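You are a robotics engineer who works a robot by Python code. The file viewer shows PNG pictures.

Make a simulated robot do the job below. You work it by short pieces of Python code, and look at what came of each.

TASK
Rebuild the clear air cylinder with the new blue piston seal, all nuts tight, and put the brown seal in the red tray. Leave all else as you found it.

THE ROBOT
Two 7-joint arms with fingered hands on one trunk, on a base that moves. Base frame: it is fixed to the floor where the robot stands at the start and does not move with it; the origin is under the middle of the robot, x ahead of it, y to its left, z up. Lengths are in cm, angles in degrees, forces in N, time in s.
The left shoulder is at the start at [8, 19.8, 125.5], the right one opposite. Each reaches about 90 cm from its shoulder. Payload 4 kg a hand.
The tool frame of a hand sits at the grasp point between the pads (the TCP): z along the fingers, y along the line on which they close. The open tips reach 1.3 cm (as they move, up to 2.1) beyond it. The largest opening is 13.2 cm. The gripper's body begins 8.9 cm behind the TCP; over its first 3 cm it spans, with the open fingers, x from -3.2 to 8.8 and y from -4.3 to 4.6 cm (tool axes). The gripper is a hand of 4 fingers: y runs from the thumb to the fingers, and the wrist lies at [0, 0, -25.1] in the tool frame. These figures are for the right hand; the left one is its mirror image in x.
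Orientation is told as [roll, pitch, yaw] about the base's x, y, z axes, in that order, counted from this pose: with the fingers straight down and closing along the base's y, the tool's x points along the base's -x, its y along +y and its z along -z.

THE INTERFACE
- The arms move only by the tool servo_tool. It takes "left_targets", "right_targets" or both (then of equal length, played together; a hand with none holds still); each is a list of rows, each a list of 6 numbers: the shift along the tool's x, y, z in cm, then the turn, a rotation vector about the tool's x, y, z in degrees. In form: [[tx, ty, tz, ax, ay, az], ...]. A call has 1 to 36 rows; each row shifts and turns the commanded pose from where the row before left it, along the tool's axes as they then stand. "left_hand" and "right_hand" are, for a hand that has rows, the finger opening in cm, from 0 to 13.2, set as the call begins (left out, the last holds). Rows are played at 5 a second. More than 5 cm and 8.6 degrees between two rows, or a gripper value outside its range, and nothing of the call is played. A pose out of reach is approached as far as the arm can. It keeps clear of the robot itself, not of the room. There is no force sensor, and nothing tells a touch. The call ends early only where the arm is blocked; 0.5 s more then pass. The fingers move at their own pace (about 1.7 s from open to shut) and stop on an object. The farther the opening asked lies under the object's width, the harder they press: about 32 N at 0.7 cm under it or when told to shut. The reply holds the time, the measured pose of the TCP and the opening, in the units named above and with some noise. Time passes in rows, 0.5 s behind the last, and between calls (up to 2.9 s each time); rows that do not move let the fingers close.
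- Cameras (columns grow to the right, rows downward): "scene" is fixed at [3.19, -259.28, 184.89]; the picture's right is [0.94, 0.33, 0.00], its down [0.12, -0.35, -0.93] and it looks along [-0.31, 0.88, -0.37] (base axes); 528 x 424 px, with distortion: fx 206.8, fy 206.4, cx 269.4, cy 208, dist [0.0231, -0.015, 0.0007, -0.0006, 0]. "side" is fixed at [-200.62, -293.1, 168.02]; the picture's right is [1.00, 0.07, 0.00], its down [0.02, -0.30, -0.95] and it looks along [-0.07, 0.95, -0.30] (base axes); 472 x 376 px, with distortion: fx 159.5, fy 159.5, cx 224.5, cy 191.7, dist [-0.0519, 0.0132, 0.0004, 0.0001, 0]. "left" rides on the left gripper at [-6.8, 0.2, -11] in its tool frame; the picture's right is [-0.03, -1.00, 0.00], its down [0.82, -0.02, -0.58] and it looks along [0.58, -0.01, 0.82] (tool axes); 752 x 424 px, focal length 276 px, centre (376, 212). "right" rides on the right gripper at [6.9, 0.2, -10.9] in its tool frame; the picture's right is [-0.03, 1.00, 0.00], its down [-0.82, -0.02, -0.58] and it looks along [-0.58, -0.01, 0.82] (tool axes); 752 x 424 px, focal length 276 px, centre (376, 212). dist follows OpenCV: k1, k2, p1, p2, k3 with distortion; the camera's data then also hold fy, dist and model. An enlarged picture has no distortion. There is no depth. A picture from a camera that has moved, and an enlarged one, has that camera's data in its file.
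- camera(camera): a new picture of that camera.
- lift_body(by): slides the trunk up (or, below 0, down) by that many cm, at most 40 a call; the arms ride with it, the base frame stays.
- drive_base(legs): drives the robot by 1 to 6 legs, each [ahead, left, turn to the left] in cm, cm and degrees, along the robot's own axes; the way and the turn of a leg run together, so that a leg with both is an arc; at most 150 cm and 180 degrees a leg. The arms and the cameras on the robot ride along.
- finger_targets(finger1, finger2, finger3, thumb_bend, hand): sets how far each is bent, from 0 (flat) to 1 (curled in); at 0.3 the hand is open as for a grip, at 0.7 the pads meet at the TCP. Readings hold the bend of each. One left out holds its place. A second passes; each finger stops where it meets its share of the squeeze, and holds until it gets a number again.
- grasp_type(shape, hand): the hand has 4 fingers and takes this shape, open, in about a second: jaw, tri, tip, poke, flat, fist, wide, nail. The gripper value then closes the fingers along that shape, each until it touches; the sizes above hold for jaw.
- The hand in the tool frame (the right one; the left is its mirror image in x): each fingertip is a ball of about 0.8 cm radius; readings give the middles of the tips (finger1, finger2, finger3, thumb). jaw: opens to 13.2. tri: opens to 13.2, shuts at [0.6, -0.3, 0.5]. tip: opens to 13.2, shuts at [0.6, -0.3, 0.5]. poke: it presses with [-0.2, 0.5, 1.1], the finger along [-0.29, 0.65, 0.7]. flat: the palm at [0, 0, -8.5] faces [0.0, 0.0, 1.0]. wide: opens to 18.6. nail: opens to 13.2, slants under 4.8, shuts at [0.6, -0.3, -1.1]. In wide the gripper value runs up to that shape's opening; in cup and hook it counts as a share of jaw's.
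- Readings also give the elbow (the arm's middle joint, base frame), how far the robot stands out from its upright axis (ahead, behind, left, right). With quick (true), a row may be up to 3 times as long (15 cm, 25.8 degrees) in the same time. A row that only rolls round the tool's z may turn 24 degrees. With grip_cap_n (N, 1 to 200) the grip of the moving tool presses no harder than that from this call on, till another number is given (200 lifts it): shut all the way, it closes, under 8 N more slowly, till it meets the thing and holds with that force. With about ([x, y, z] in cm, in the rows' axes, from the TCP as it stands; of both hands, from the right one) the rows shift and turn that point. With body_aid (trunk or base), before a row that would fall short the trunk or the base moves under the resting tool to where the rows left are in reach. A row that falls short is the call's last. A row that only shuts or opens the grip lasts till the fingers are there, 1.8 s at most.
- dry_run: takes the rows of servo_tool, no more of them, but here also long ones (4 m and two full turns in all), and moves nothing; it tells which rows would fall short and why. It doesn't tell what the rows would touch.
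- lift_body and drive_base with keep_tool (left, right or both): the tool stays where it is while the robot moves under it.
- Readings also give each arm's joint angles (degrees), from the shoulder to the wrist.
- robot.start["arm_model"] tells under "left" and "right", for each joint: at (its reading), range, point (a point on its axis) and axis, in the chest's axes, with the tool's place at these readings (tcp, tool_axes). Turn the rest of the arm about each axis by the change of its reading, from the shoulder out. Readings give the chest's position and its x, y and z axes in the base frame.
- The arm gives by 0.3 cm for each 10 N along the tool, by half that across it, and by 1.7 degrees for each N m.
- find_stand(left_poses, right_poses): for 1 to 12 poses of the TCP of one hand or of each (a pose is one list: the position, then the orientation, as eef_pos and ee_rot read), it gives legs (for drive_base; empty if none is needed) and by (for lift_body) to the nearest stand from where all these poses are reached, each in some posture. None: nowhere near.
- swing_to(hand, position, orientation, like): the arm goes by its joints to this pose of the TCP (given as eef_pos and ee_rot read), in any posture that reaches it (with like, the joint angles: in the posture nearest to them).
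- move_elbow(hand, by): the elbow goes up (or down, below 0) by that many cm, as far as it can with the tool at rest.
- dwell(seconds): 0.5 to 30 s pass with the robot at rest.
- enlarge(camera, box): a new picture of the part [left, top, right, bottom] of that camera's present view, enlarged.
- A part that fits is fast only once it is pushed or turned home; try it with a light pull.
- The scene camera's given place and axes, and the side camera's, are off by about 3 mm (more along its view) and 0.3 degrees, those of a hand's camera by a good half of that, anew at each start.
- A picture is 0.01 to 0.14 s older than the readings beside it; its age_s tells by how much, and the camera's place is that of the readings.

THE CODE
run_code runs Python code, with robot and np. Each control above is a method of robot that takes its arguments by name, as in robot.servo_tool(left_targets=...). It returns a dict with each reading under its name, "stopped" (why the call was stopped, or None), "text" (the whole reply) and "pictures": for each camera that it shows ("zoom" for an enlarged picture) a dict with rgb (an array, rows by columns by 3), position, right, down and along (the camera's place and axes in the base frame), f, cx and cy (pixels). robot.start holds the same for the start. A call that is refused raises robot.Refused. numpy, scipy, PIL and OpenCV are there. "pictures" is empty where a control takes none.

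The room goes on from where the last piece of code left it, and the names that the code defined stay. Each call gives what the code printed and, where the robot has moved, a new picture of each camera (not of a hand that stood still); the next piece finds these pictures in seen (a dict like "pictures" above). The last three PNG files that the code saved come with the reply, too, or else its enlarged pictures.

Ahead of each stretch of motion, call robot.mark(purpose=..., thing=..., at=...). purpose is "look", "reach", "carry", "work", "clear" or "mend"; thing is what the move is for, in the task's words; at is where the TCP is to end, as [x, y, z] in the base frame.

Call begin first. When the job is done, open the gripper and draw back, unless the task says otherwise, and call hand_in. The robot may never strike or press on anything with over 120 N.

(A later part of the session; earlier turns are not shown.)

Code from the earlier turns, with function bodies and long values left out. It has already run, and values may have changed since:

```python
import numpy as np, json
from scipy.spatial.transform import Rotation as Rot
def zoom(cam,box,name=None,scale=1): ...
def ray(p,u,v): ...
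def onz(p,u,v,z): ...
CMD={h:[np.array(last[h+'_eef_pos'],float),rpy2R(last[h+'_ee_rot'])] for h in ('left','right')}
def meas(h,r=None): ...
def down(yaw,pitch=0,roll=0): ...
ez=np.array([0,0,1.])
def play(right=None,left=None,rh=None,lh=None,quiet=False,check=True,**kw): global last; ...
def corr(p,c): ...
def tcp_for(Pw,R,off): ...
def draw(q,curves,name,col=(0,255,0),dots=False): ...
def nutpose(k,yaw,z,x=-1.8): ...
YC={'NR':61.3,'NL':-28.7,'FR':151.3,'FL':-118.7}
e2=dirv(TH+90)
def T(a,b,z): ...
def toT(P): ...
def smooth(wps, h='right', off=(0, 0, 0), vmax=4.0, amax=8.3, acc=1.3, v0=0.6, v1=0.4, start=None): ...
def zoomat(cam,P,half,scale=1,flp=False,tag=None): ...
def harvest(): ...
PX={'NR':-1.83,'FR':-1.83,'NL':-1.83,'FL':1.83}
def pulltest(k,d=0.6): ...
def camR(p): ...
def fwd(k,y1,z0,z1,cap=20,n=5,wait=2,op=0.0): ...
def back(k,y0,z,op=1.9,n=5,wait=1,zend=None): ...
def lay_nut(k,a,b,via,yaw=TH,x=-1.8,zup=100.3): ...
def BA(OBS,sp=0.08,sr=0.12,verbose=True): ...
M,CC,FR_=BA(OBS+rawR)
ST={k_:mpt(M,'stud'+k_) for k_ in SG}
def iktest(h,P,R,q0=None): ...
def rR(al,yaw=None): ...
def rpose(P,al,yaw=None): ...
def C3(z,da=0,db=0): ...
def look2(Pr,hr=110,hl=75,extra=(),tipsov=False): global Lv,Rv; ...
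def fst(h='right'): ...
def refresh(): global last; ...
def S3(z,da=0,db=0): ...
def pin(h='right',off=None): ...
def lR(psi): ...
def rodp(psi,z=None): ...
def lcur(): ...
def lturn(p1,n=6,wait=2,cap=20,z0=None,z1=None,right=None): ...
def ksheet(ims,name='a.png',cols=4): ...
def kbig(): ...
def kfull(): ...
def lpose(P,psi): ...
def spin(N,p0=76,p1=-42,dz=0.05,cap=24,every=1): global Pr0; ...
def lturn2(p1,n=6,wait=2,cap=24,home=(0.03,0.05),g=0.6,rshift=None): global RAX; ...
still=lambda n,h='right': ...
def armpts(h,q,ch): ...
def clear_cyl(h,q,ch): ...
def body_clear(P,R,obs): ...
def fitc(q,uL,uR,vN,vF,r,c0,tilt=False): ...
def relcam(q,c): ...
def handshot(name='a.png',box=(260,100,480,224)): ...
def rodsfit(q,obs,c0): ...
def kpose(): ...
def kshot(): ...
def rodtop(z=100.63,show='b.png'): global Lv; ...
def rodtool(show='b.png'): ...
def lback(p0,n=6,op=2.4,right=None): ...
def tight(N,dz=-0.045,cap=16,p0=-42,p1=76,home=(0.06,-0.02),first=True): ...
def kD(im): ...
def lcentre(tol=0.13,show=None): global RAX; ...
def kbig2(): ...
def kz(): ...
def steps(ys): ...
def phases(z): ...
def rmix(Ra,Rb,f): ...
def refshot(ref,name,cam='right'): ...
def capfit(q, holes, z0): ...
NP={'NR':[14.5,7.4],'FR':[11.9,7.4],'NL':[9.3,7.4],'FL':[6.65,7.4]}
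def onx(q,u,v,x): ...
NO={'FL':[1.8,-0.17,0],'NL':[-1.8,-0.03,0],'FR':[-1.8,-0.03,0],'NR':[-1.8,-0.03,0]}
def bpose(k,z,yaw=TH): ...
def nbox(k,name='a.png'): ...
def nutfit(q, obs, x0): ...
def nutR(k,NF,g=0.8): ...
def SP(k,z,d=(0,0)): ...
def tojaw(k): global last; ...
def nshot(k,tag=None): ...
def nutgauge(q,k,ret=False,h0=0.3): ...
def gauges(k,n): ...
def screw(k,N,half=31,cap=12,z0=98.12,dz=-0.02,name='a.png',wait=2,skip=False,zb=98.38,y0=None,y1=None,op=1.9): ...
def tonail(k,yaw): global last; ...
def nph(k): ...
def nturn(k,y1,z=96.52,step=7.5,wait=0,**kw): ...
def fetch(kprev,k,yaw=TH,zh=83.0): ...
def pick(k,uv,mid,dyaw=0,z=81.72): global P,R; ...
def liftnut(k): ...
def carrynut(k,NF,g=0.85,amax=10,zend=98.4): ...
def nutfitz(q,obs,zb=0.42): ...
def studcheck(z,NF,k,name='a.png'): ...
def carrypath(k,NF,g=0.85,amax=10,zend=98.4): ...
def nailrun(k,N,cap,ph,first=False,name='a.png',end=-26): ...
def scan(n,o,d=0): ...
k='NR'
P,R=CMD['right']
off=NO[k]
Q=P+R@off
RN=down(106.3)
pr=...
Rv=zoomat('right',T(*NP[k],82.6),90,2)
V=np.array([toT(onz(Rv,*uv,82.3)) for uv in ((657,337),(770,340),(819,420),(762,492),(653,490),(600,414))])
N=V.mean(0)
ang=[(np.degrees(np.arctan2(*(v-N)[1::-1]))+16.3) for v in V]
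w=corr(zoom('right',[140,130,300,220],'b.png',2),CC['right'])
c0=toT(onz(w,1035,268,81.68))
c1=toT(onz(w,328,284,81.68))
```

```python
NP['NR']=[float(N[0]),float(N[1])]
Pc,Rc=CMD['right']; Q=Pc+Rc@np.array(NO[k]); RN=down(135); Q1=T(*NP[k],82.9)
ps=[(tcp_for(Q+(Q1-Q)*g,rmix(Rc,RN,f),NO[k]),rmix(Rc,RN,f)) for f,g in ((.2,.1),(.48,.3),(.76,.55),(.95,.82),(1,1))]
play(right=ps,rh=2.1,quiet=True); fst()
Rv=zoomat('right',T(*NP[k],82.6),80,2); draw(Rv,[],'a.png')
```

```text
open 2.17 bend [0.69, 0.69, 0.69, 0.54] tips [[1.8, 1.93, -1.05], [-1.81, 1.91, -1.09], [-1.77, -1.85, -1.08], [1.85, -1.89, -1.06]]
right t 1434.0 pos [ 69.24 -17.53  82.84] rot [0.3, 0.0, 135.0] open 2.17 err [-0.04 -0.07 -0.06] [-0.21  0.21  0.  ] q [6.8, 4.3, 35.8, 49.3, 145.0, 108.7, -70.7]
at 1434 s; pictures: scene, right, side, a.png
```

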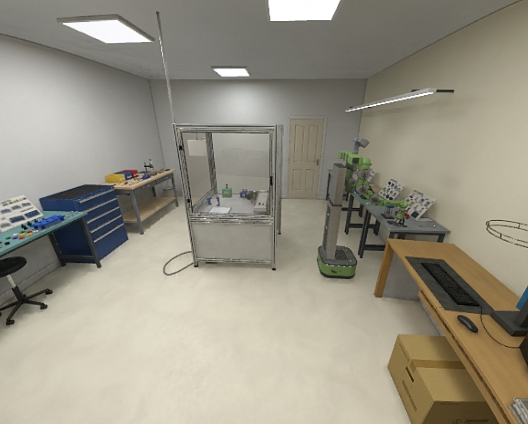

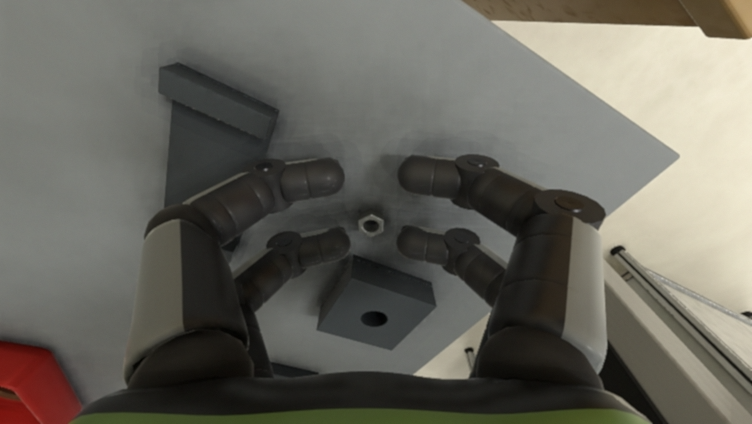

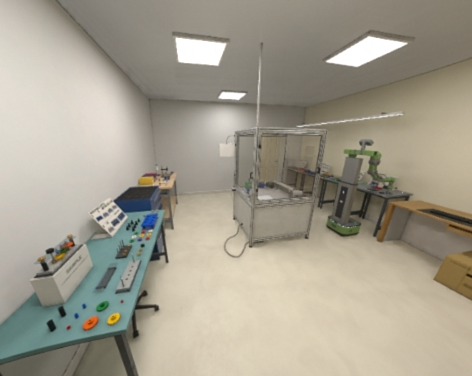

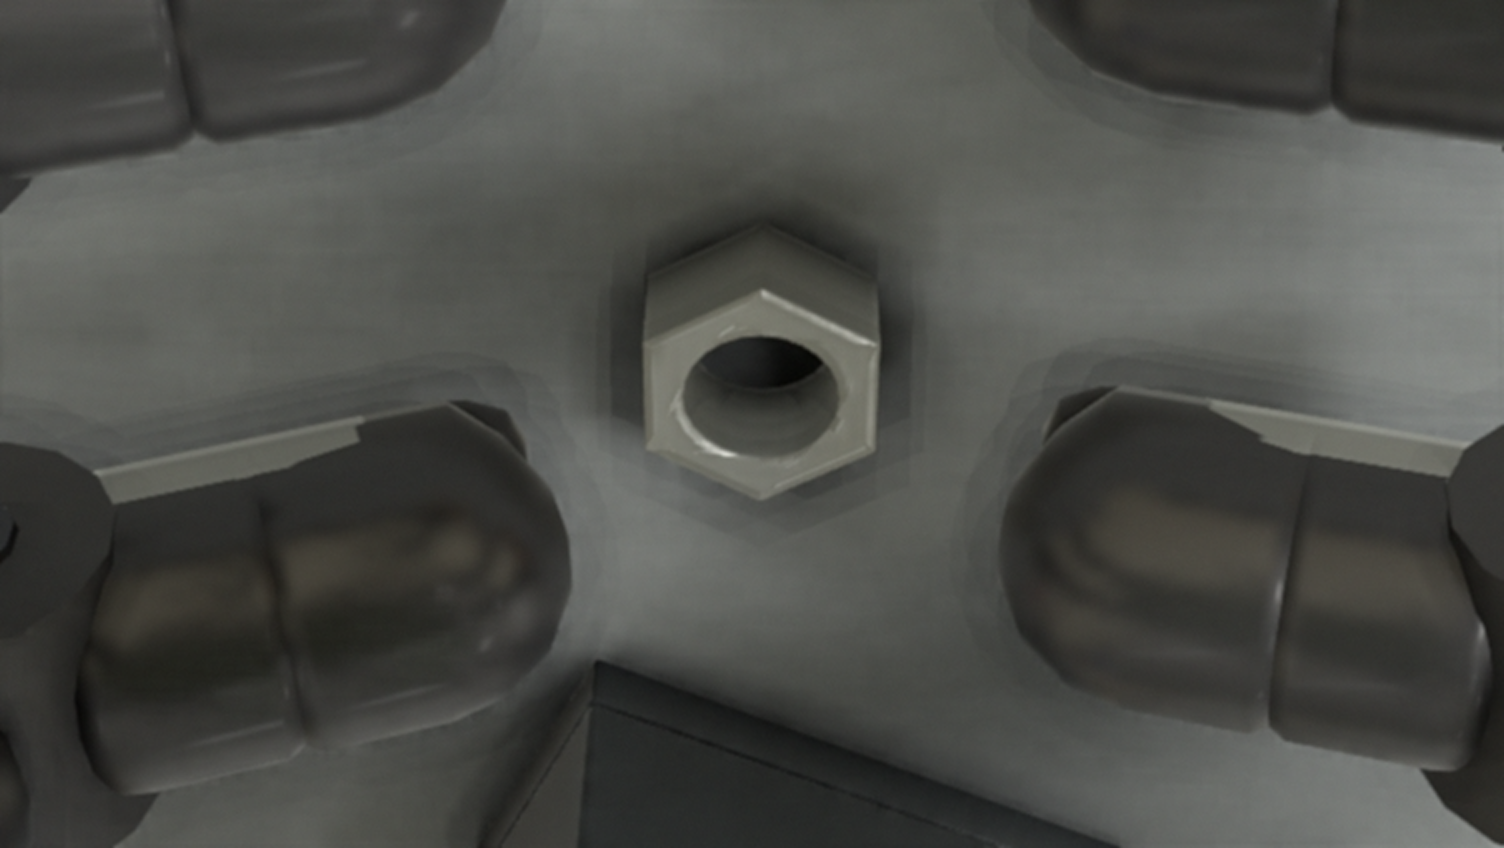

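```python
Pc,Rc=CMD['right']
def rayt(q,u,v,zt):
    o,d=ray(q,u,v); dt=Rc.T@d; return dt*(zt+10.9)/dt[2]
t=rayt(Rv,762,397,Pc[2]-82.3); m=rayt(Rv,786,562,-1.08); dl=np.r_[t[:2]-m[:2],0]; print(t,m,dl)
dl[0]+=0.06
Q=Pc+Rc@(np.array(NO[k])+dl); Rn=down(134)
play(right=[(tcp_for(np.r_[Q[:2],zz],Rn,NO[k]),Rn) for zz in (82.5,82.15,81.88,81.71)],check=False,quiet=True); fst()
play(right=still(8),rh=0.0,grip_cap_n=5,check=False,quiet=True); fst()
z=nbox(k)
```

```text
[-8.99 -0.39 11.5 ] [-8.74 -0.25  9.82] [-0.26 -0.14  0.  ]
open 2.18 bend [0.69, 0.69, 0.69, 0.54] tips [[1.8, 1.93, -1.05], [-1.81, 1.91, -1.09], [-1.77, -1.85, -1.08], [1.85, -1.89, -1.06]]
right t 1435.4 pos [ 69.24 -17.33  81.66] rot [0.0, 0.1, 134.0] open 2.18 err [ 0.02 -0.09 -0.05] [-0.07 -0.07  0.  ] q [6.6, 5.4, 33.8, 48.5, 146.2, 106.2, -68.1]
open 0.39 bend [0.76, 0.73, 0.73, 0.86] tips [[1.77, 0.42, -1.26], [-1.85, 1.23, -1.18], [-1.78, -1.24, -1.19], [1.8, -0.85, -1.22]]
right t 1437.2 pos [ 69.21 -17.34  81.61] rot [0.1, 0.0, 134.0] open 0.39 err [-0.01 -0.1  -0.1 ] [-0.07  0.07  0.  ] q [6.5, 5.4, 33.7, 48.5, 146.2, 106.2, -68.1]
at 1437 s; pictures: scene, right, side, a.png
```

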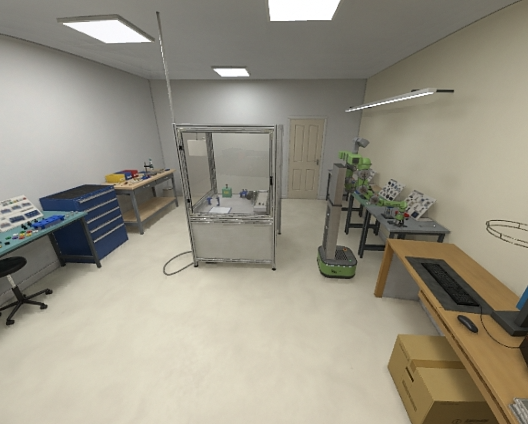

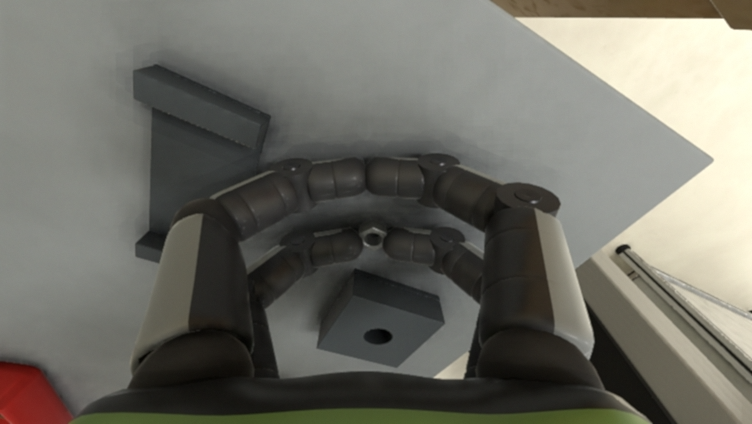

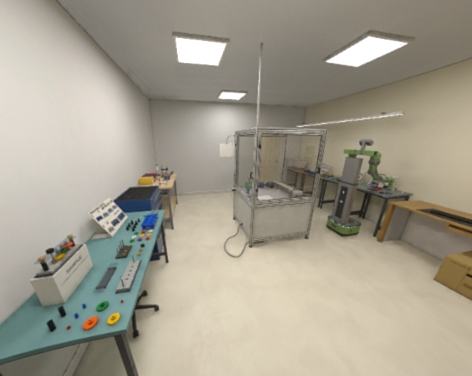

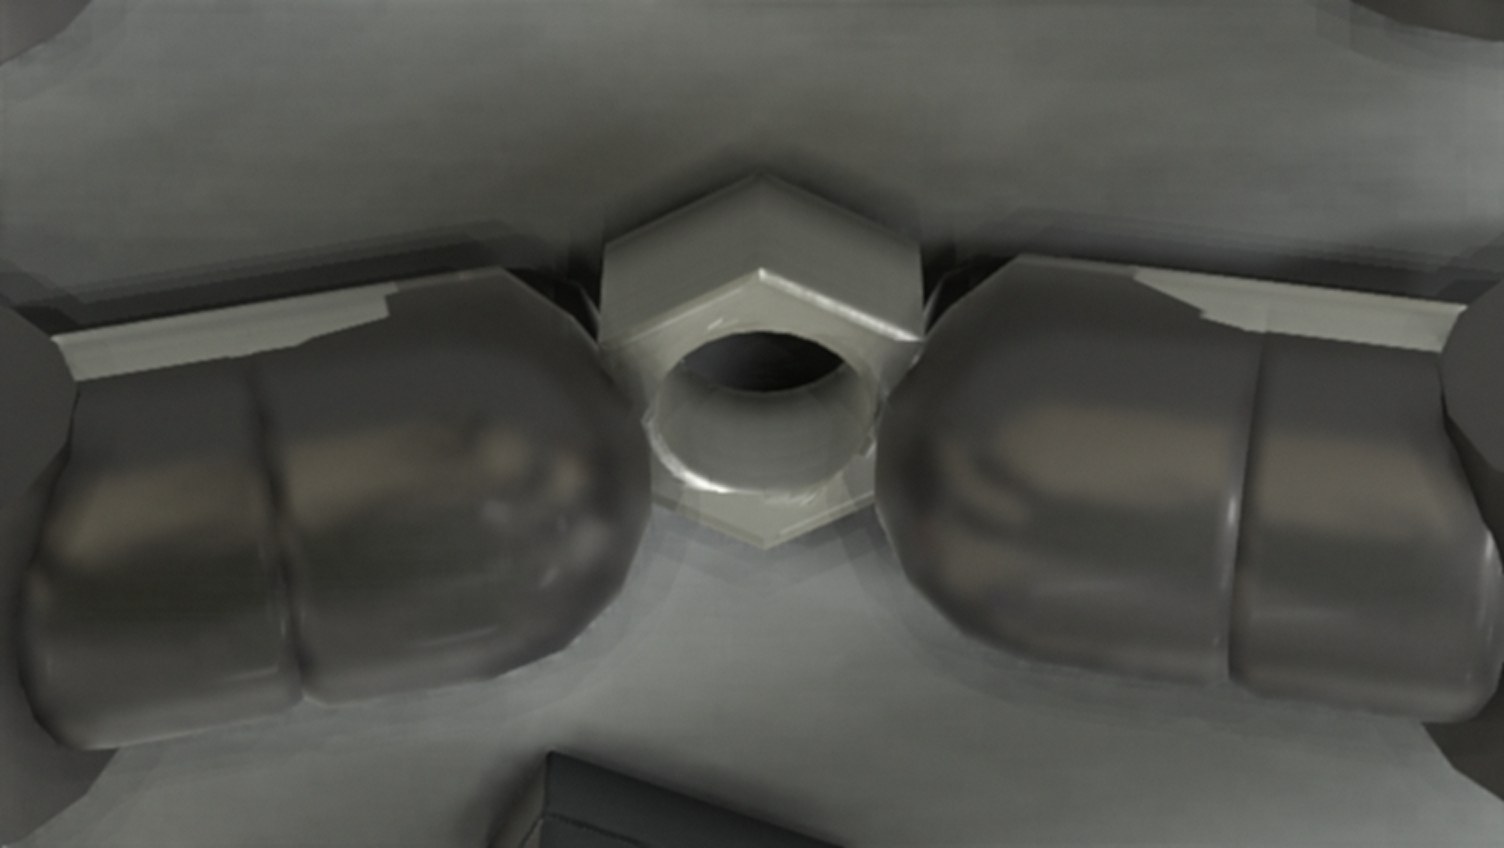

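```python
P,R=CMD['right']
robot.mark(purpose='carry',thing='nut',at=[round(float(v),2) for v in nutpose(k,YC[k],97.3,PX[k])[0]])
play(right=[(P+ez*d,R) for d in (0.4,1.1)],check=False,quiet=True); fst()
z1=nbox(k,'b.png')
last=robot.dwell(seconds=2.0); fst()
z=nbox(k)
```

```text
open 0.33 bend [0.76, 0.73, 0.73, 0.86] tips [[1.77, 0.43, -1.05], [-1.85, 1.23, -1.18], [-1.78, -1.24, -1.19], [1.83, -0.83, -1.07]]
right t 1438.0 pos [ 69.09 -17.26  82.82] rot [0.0, 0.1, 134.0] open 0.33 err [-0.13 -0.02  0.01] [-0.07 -0.07  0.  ] q [6.5, 4.2, 35.7, 49.6, 145.0, 108.7, -69.3]
open 0.33 bend [0.76, 0.73, 0.73, 0.86] tips [[1.77, 0.43, -1.05], [-1.85, 1.23, -1.18], [-1.78, -1.24, -1.19], [1.83, -0.83, -1.07]]
right t 1440.0 pos [ 69.11 -17.27  82.8 ] rot [0.1, 0.1, 134.0] open 0.33 err [-0.11 -0.03 -0.01] [-0.14  0.   -0.  ] q [6.5, 4.2, 35.6, 49.5, 145.0, 108.6, -69.3]
at 1440 s; pictures: scene, right, side, b.png, a.png
```

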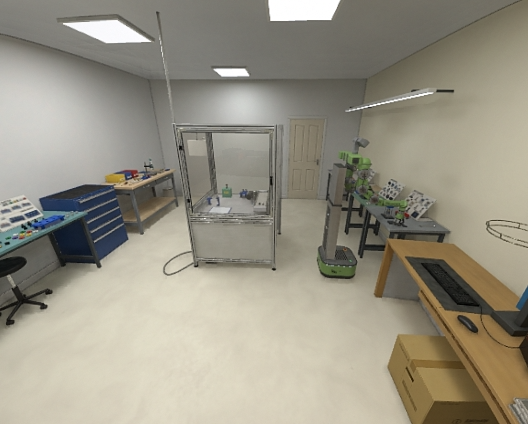

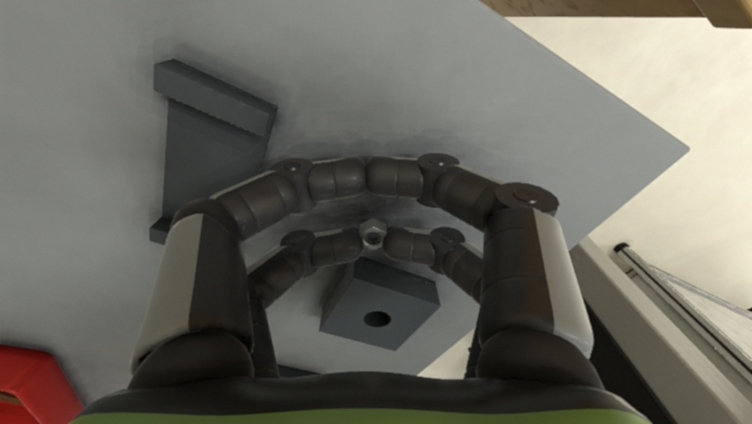

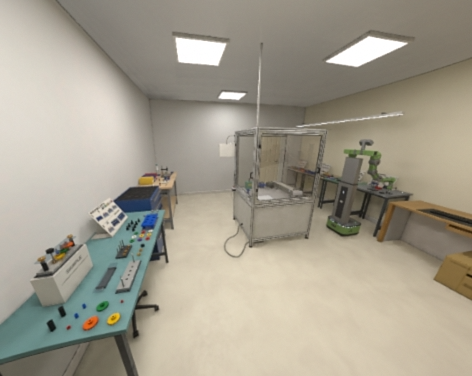

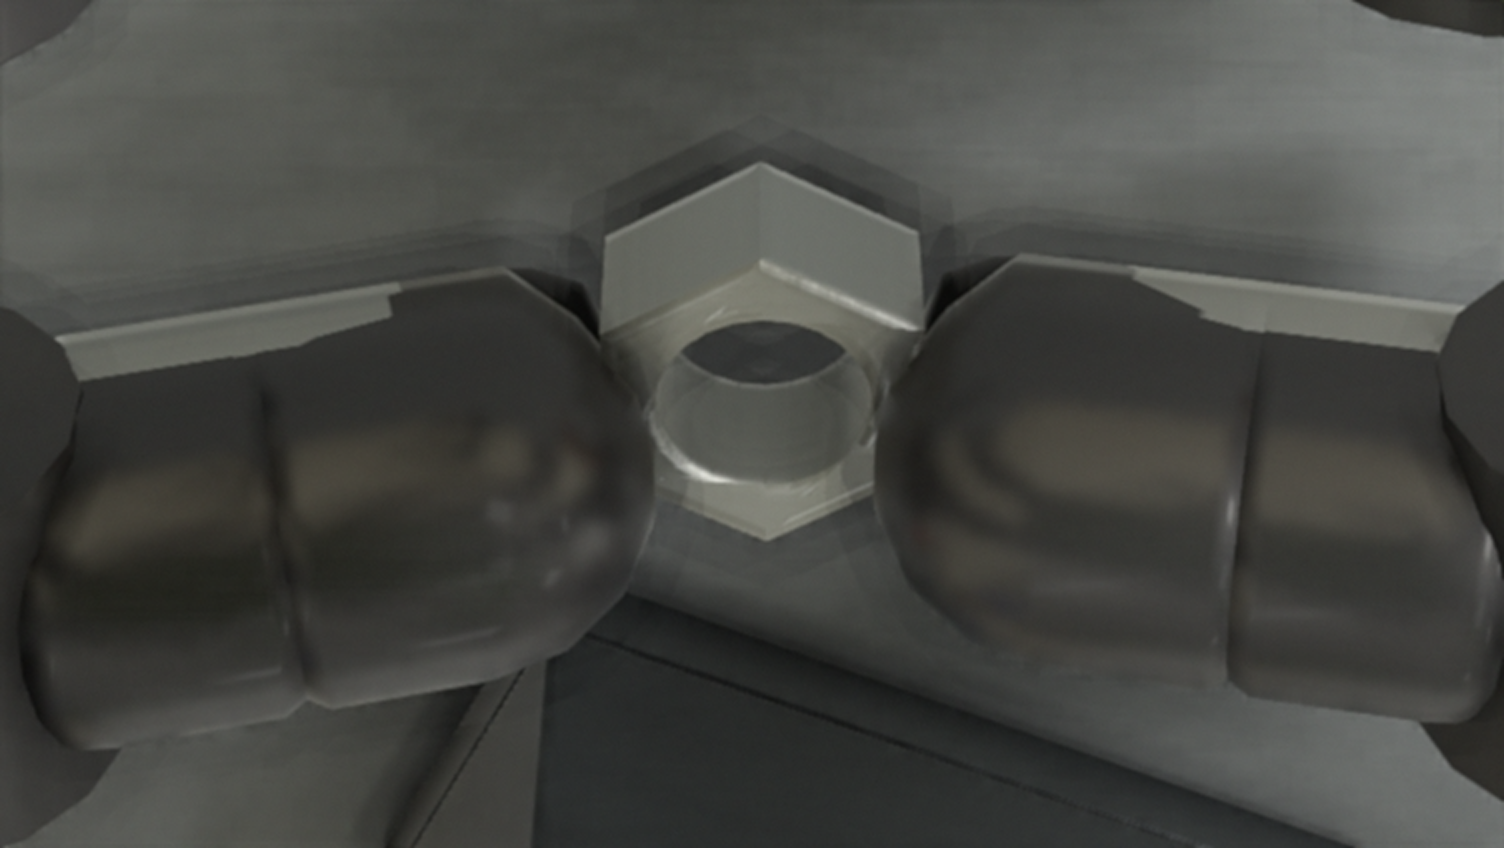

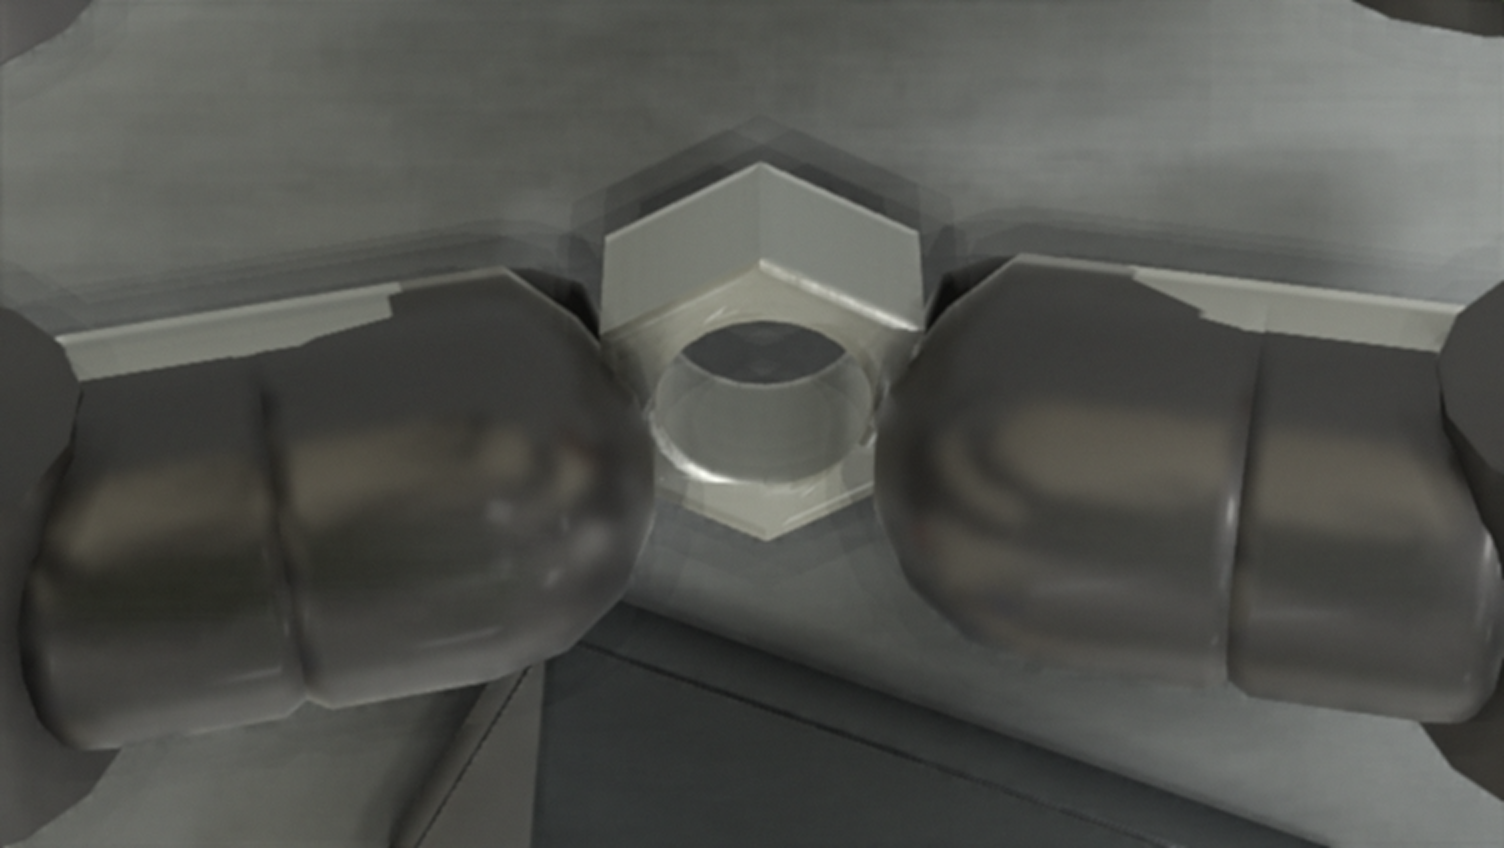

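```python
P,R=CMD['right']
play(right=[(P+ez*d,R) for d in (0.15,0.5,1.0,1.6,2.2,2.6)],check=False,quiet=True,grip_cap_n=8); fst()
z=nbox(k)
```

```text
open 0.28 bend [0.76, 0.73, 0.73, 0.87] tips [[1.77, 0.43, -1.05], [-1.85, 1.23, -1.18], [-1.78, -1.24, -1.19], [1.86, -0.84, -1.22]]
right t 1441.6 pos [ 69.17 -17.27  85.34] rot [0.0, 0.1, 134.0] open 0.28 err [-0.05 -0.03 -0.07] [-0.07 -0.07  0.  ] q [6.6, 2.3, 39.9, 51.2, 142.1, 114.3, -72.3]
at 1442 s; pictures: scene, right, side, a.png
```

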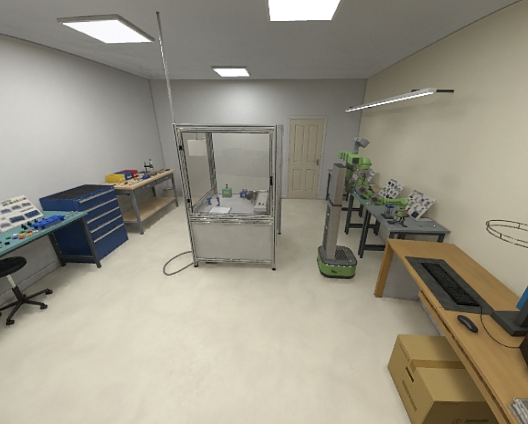

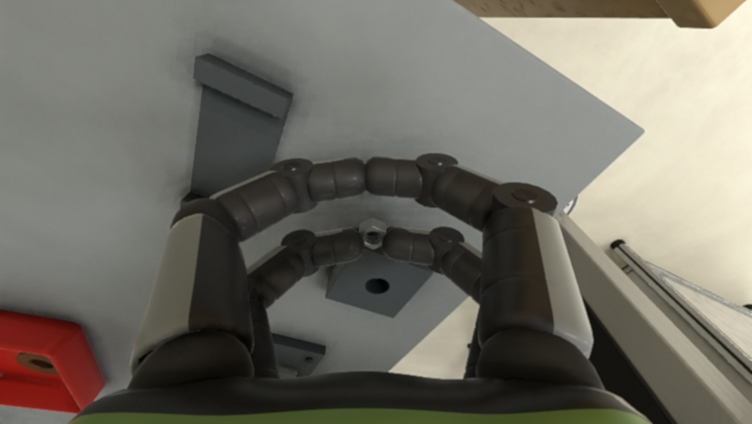

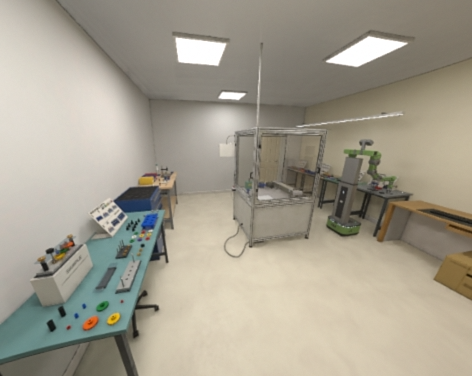

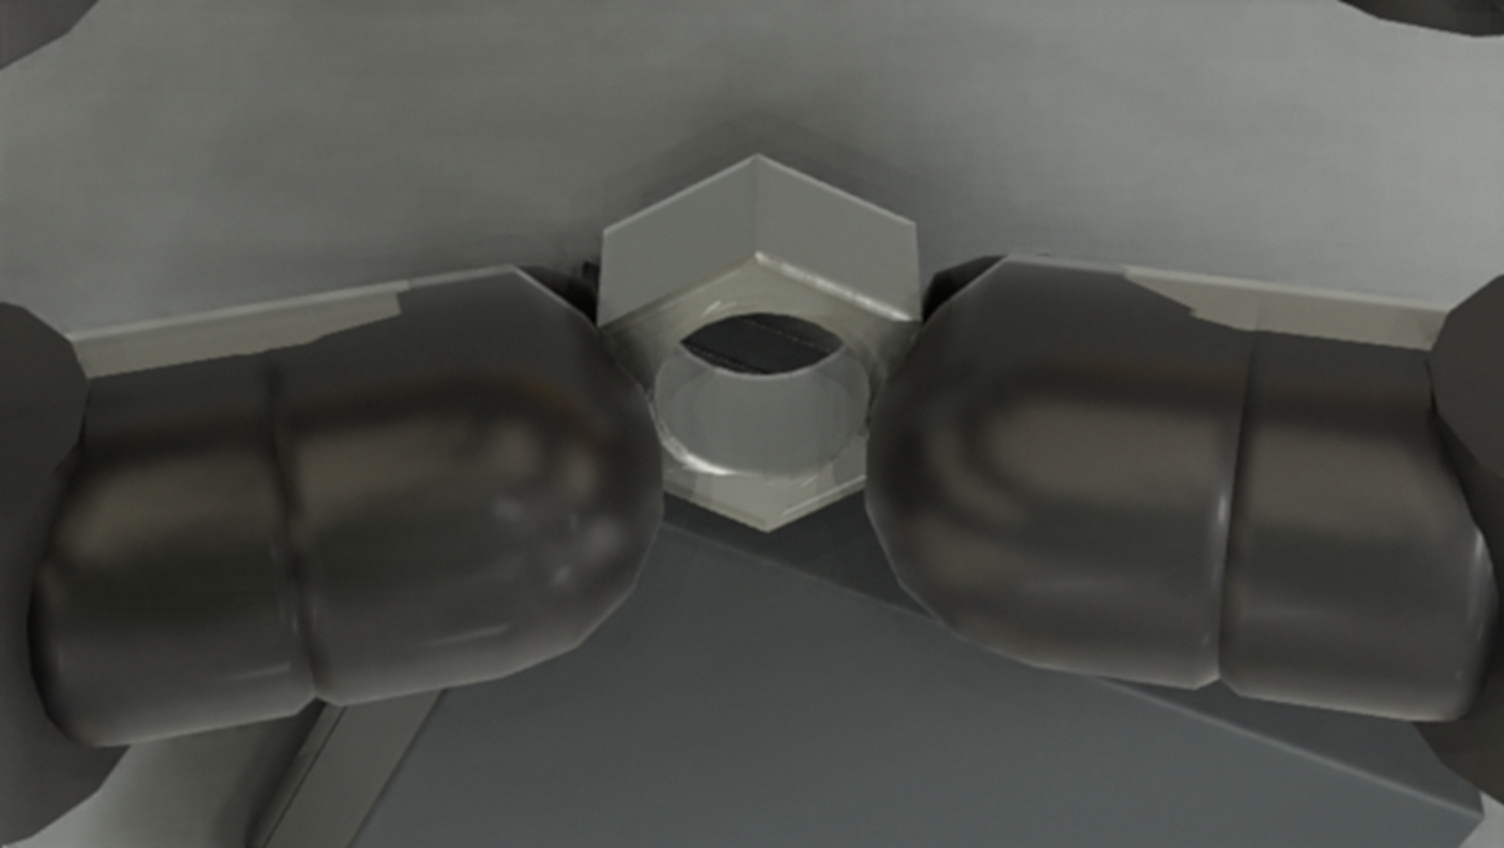

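```python
obs=[(0,'top',758,252),(3,'top',768,532),(5,'top',599,326),(1,'top',920,320),(0,'bot',757,154),(5,'bot',604,231),(1,'bot',914,223)]
NF=nutfit(z,obs,[-1.8,0,0.3])
NF=np.r_[-1.75,-0.15,0.15,NF[3:5]*0.7,0]
RN=nutR(k,NF,0.8); R0=CMD['right'][1]; s=toT(SP(k,0))
wp=[(T(12.2,12.5,89.5),rmix(R0,RN,.18)),(T(12.3,20,96.5),rmix(R0,RN,.62)),(T(11,27.5,100.4),rmix(R0,RN,.95)),(SP(k,100.0,(0,-0.3)),RN),(SP(k,98.4),RN)]
pr=smooth(wp,off=NF[:3],amax=5.0,vmax=2.0,acc=0.3,v0=0.3,v1=0.25)
print(len(pr),[tuple(toT(P+R@NF[:3]).round(1).tolist()) for P,R in pr])
play(right=pr,quiet=True); fst()
z=nbox(k)
Lv=zoomat('left',SP(k,98),63,2,True); draw(Lv,[np.array([SP(k,96.4),SP(k,100)])],'b.png')
```

```text
bottom centre [-1.69  0.15 -0.06] tilt [0.5 0.4 0.3] rms 1.4
24 [(11.5, 10.5, 85.7), (11.6, 10.8, 86.3), (11.8, 11.2, 87.2), (12.0, 11.7, 88.2), (12.2, 12.4, 89.4), (12.4, 13.4, 90.6), (12.5, 14.4, 91.8), (12.5, 15.5, 93.0), (12.5, 16.7, 94.0), (12.4, 17.9, 95.0), (12.3, 19.2, 95.9), (12.3, 20.5, 96.9), (12.1, 21.9, 97.9), (11.8, 23.4, 99.0), (11.5, 25.0, 99.8), (11.2, 26.4, 100.3), (11.0, 27.8, 100.4), (10.7, 29.1, 100.4), (10.5, 30.3, 100.3), (10.4, 31.3, 100.2), (10.3, 32.1, 99.9), (10.3, 32.2, 99.2), (10.3, 32.3, 98.7), (10.3, 32.3, 98.4)]
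open 0.28 bend [0.76, 0.73, 0.73, 0.87] tips [[1.77, 0.43, -1.05], [-1.85, 1.23, -1.18], [-1.78, -1.24, -1.19], [1.86, -0.84, -1.22]]
right t 1446.7 pos [59.79  3.57 98.49] rot [0.3, 0.1, 61.0] open 0.28 err [-0.06  0.16 -0.05] [-0.26  0.19 -0.3 ] q [-22.3, 0.6, 51.6, 60.3, 120.2, 147.8, 7.3]
at 1447 s; pictures: scene, right, side, a.png, b.png
```

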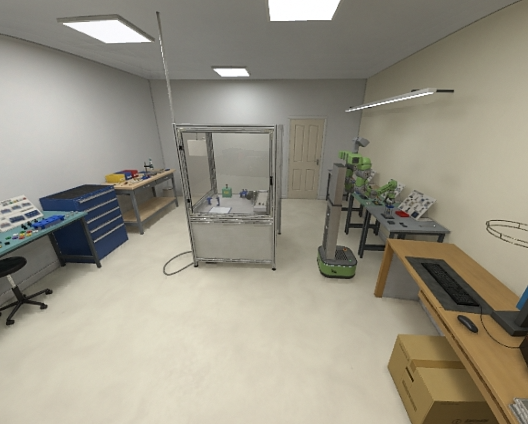

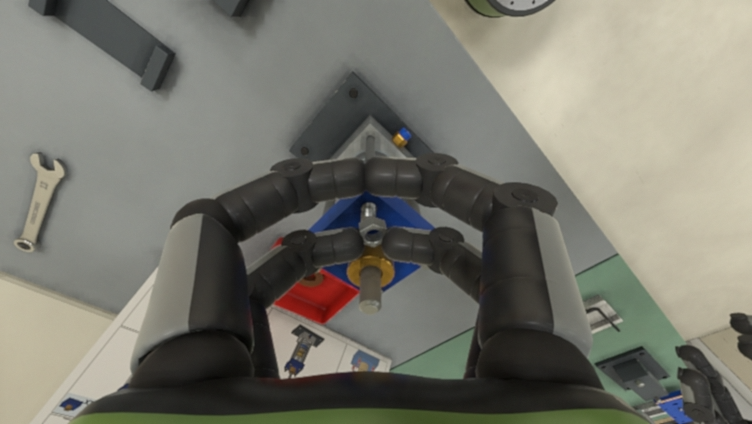

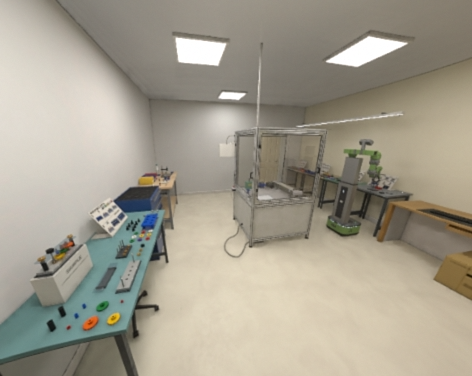

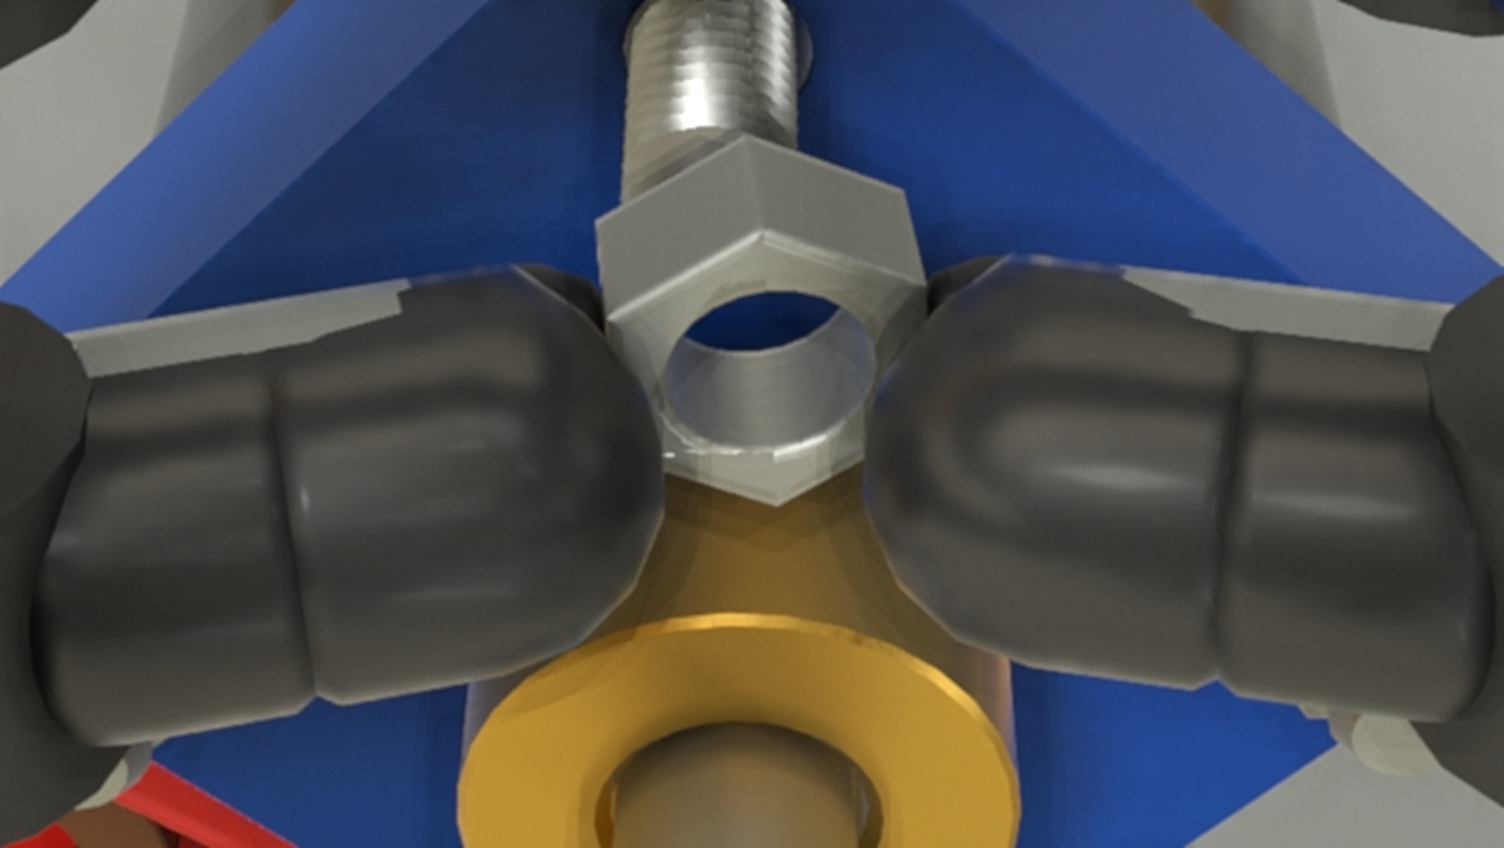

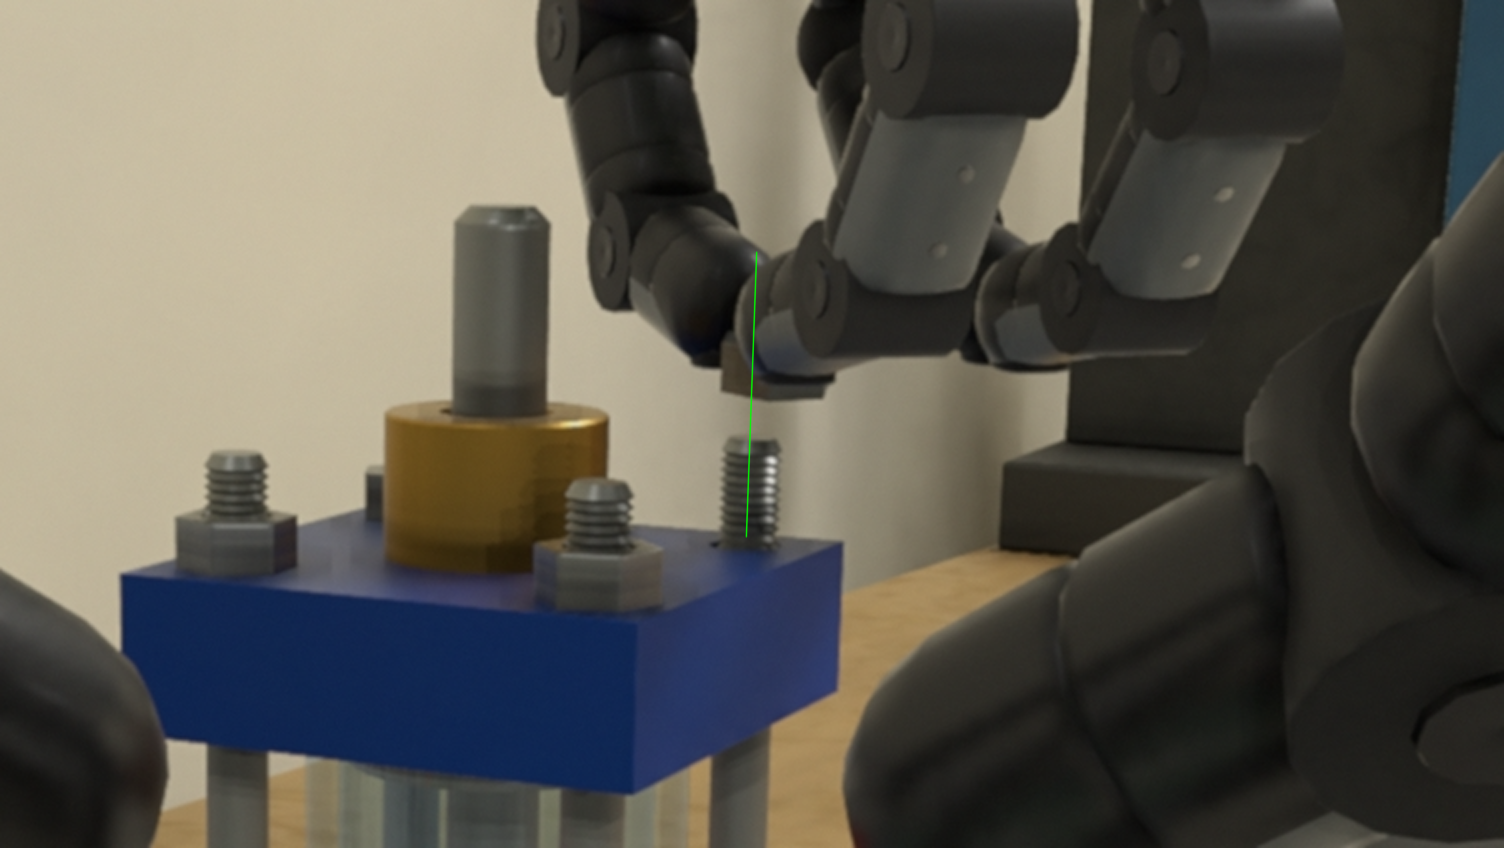

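```python
obs=[(0,'top',764,230),(3,'top',778,505),(5,'top',609,321),(1,'top',925,286),(0,'bot',745,134),(5,'bot',596,221),(1,'bot',902,189)]
NFc=nutfit(z,obs,[-1.8,0,0.3]); P,R=meas('right'); Nw=P+R@NFc[:3]; Dl=down(YC[k])
Sw=onz(z,709.5,198,97.58); print(Nw,Sw,'stud - nut (tool)',Dl.T@(Sw-Nw))
def side(u,v):
    o,d=ray(Lv,u,v); return o+d*np.linalg.norm(ST[k][:2]-o[:2])/np.linalg.norm(d[:2])
ns,ss=side(773,395),side(752,438); print(ns,ss,'nut-stud along picture right',(ns-ss)@Lv['right'],'height',(ns-ss)[2], Dl.T@Lv['right'])
# nut on the hand camera's ray at the height given by the side view
o=z['position']; Nh=o+(Nw-o)*(97.75+(ns-ss)[2]-o[2])/(Nw[2]-o[2]); print('stud - nut at that height',Dl.T@(Sw-Nh))
```

```text
bottom centre [-1.49 -0.06  0.02] tilt [ 7.2  1.8 -0.6] rms 1.3
[60.57  4.85 98.47] [60.88  4.97 97.58] stud - nut (tool) [-0.25 -0.21  0.89]
[60.59  4.7  98.21] [60.79  4.85 97.66] nut-stud along picture right 0.25214430627391876 height 0.5507864913854092 [ 0.94  0.33 -0.01]
stud - nut at that height [-0.12 -0.2   0.72]
at 1447 s; pictures: none, as the robot has not moved
```

```python
NF=np.r_[-1.62,-0.1,0.25,7.2,1.5,0]
Pc,Rc=CMD['right']; Q=Pc+Rc@NF[:3]
Rn=Dl@Rot.from_rotvec(np.radians([-6.0,-1.0,0])).as_matrix()
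print('nut axis off by',np.degrees(Dl.T@Rn@Rot.from_rotvec(np.radians(NF[3:])).as_matrix()[:,2])[:2])
dq=Dl@np.array([-0.19,-0.2,0])
ps=[(tcp_for(Q+dq*f-ez*d,rmix(Rc,Rn,f),NF[:3]),rmix(Rc,Rn,f)) for f,d in ((.3,.04),(.7,.12),(1,.22),(1,.33))]
play(right=ps,check=False,quiet=True); fst()
z=nbox(k)
Lv=zoomat('left',SP(k,98),63,2,True); draw(Lv,[],'b.png')
```

```text
nut axis off by [ 0.5 -1.2]
open 0.28 bend [0.76, 0.73, 0.73, 0.87] tips [[1.77, 0.43, -1.05], [-1.85, 1.23, -1.18], [-1.78, -1.24, -1.19], [1.86, -0.84, -1.22]]
right t 1447.8 pos [59.99  3.41 98.11] rot [6.0, -0.9, 61.0] open 0.28 err [-0.14 -0.05 -0.09] [-0.09  0.05 -0.25] q [-19.1, 2.6, 49.6, 59.2, 125.7, 148.7, 5.7]
at 1448 s; pictures: scene, right, side, a.png, b.png
```

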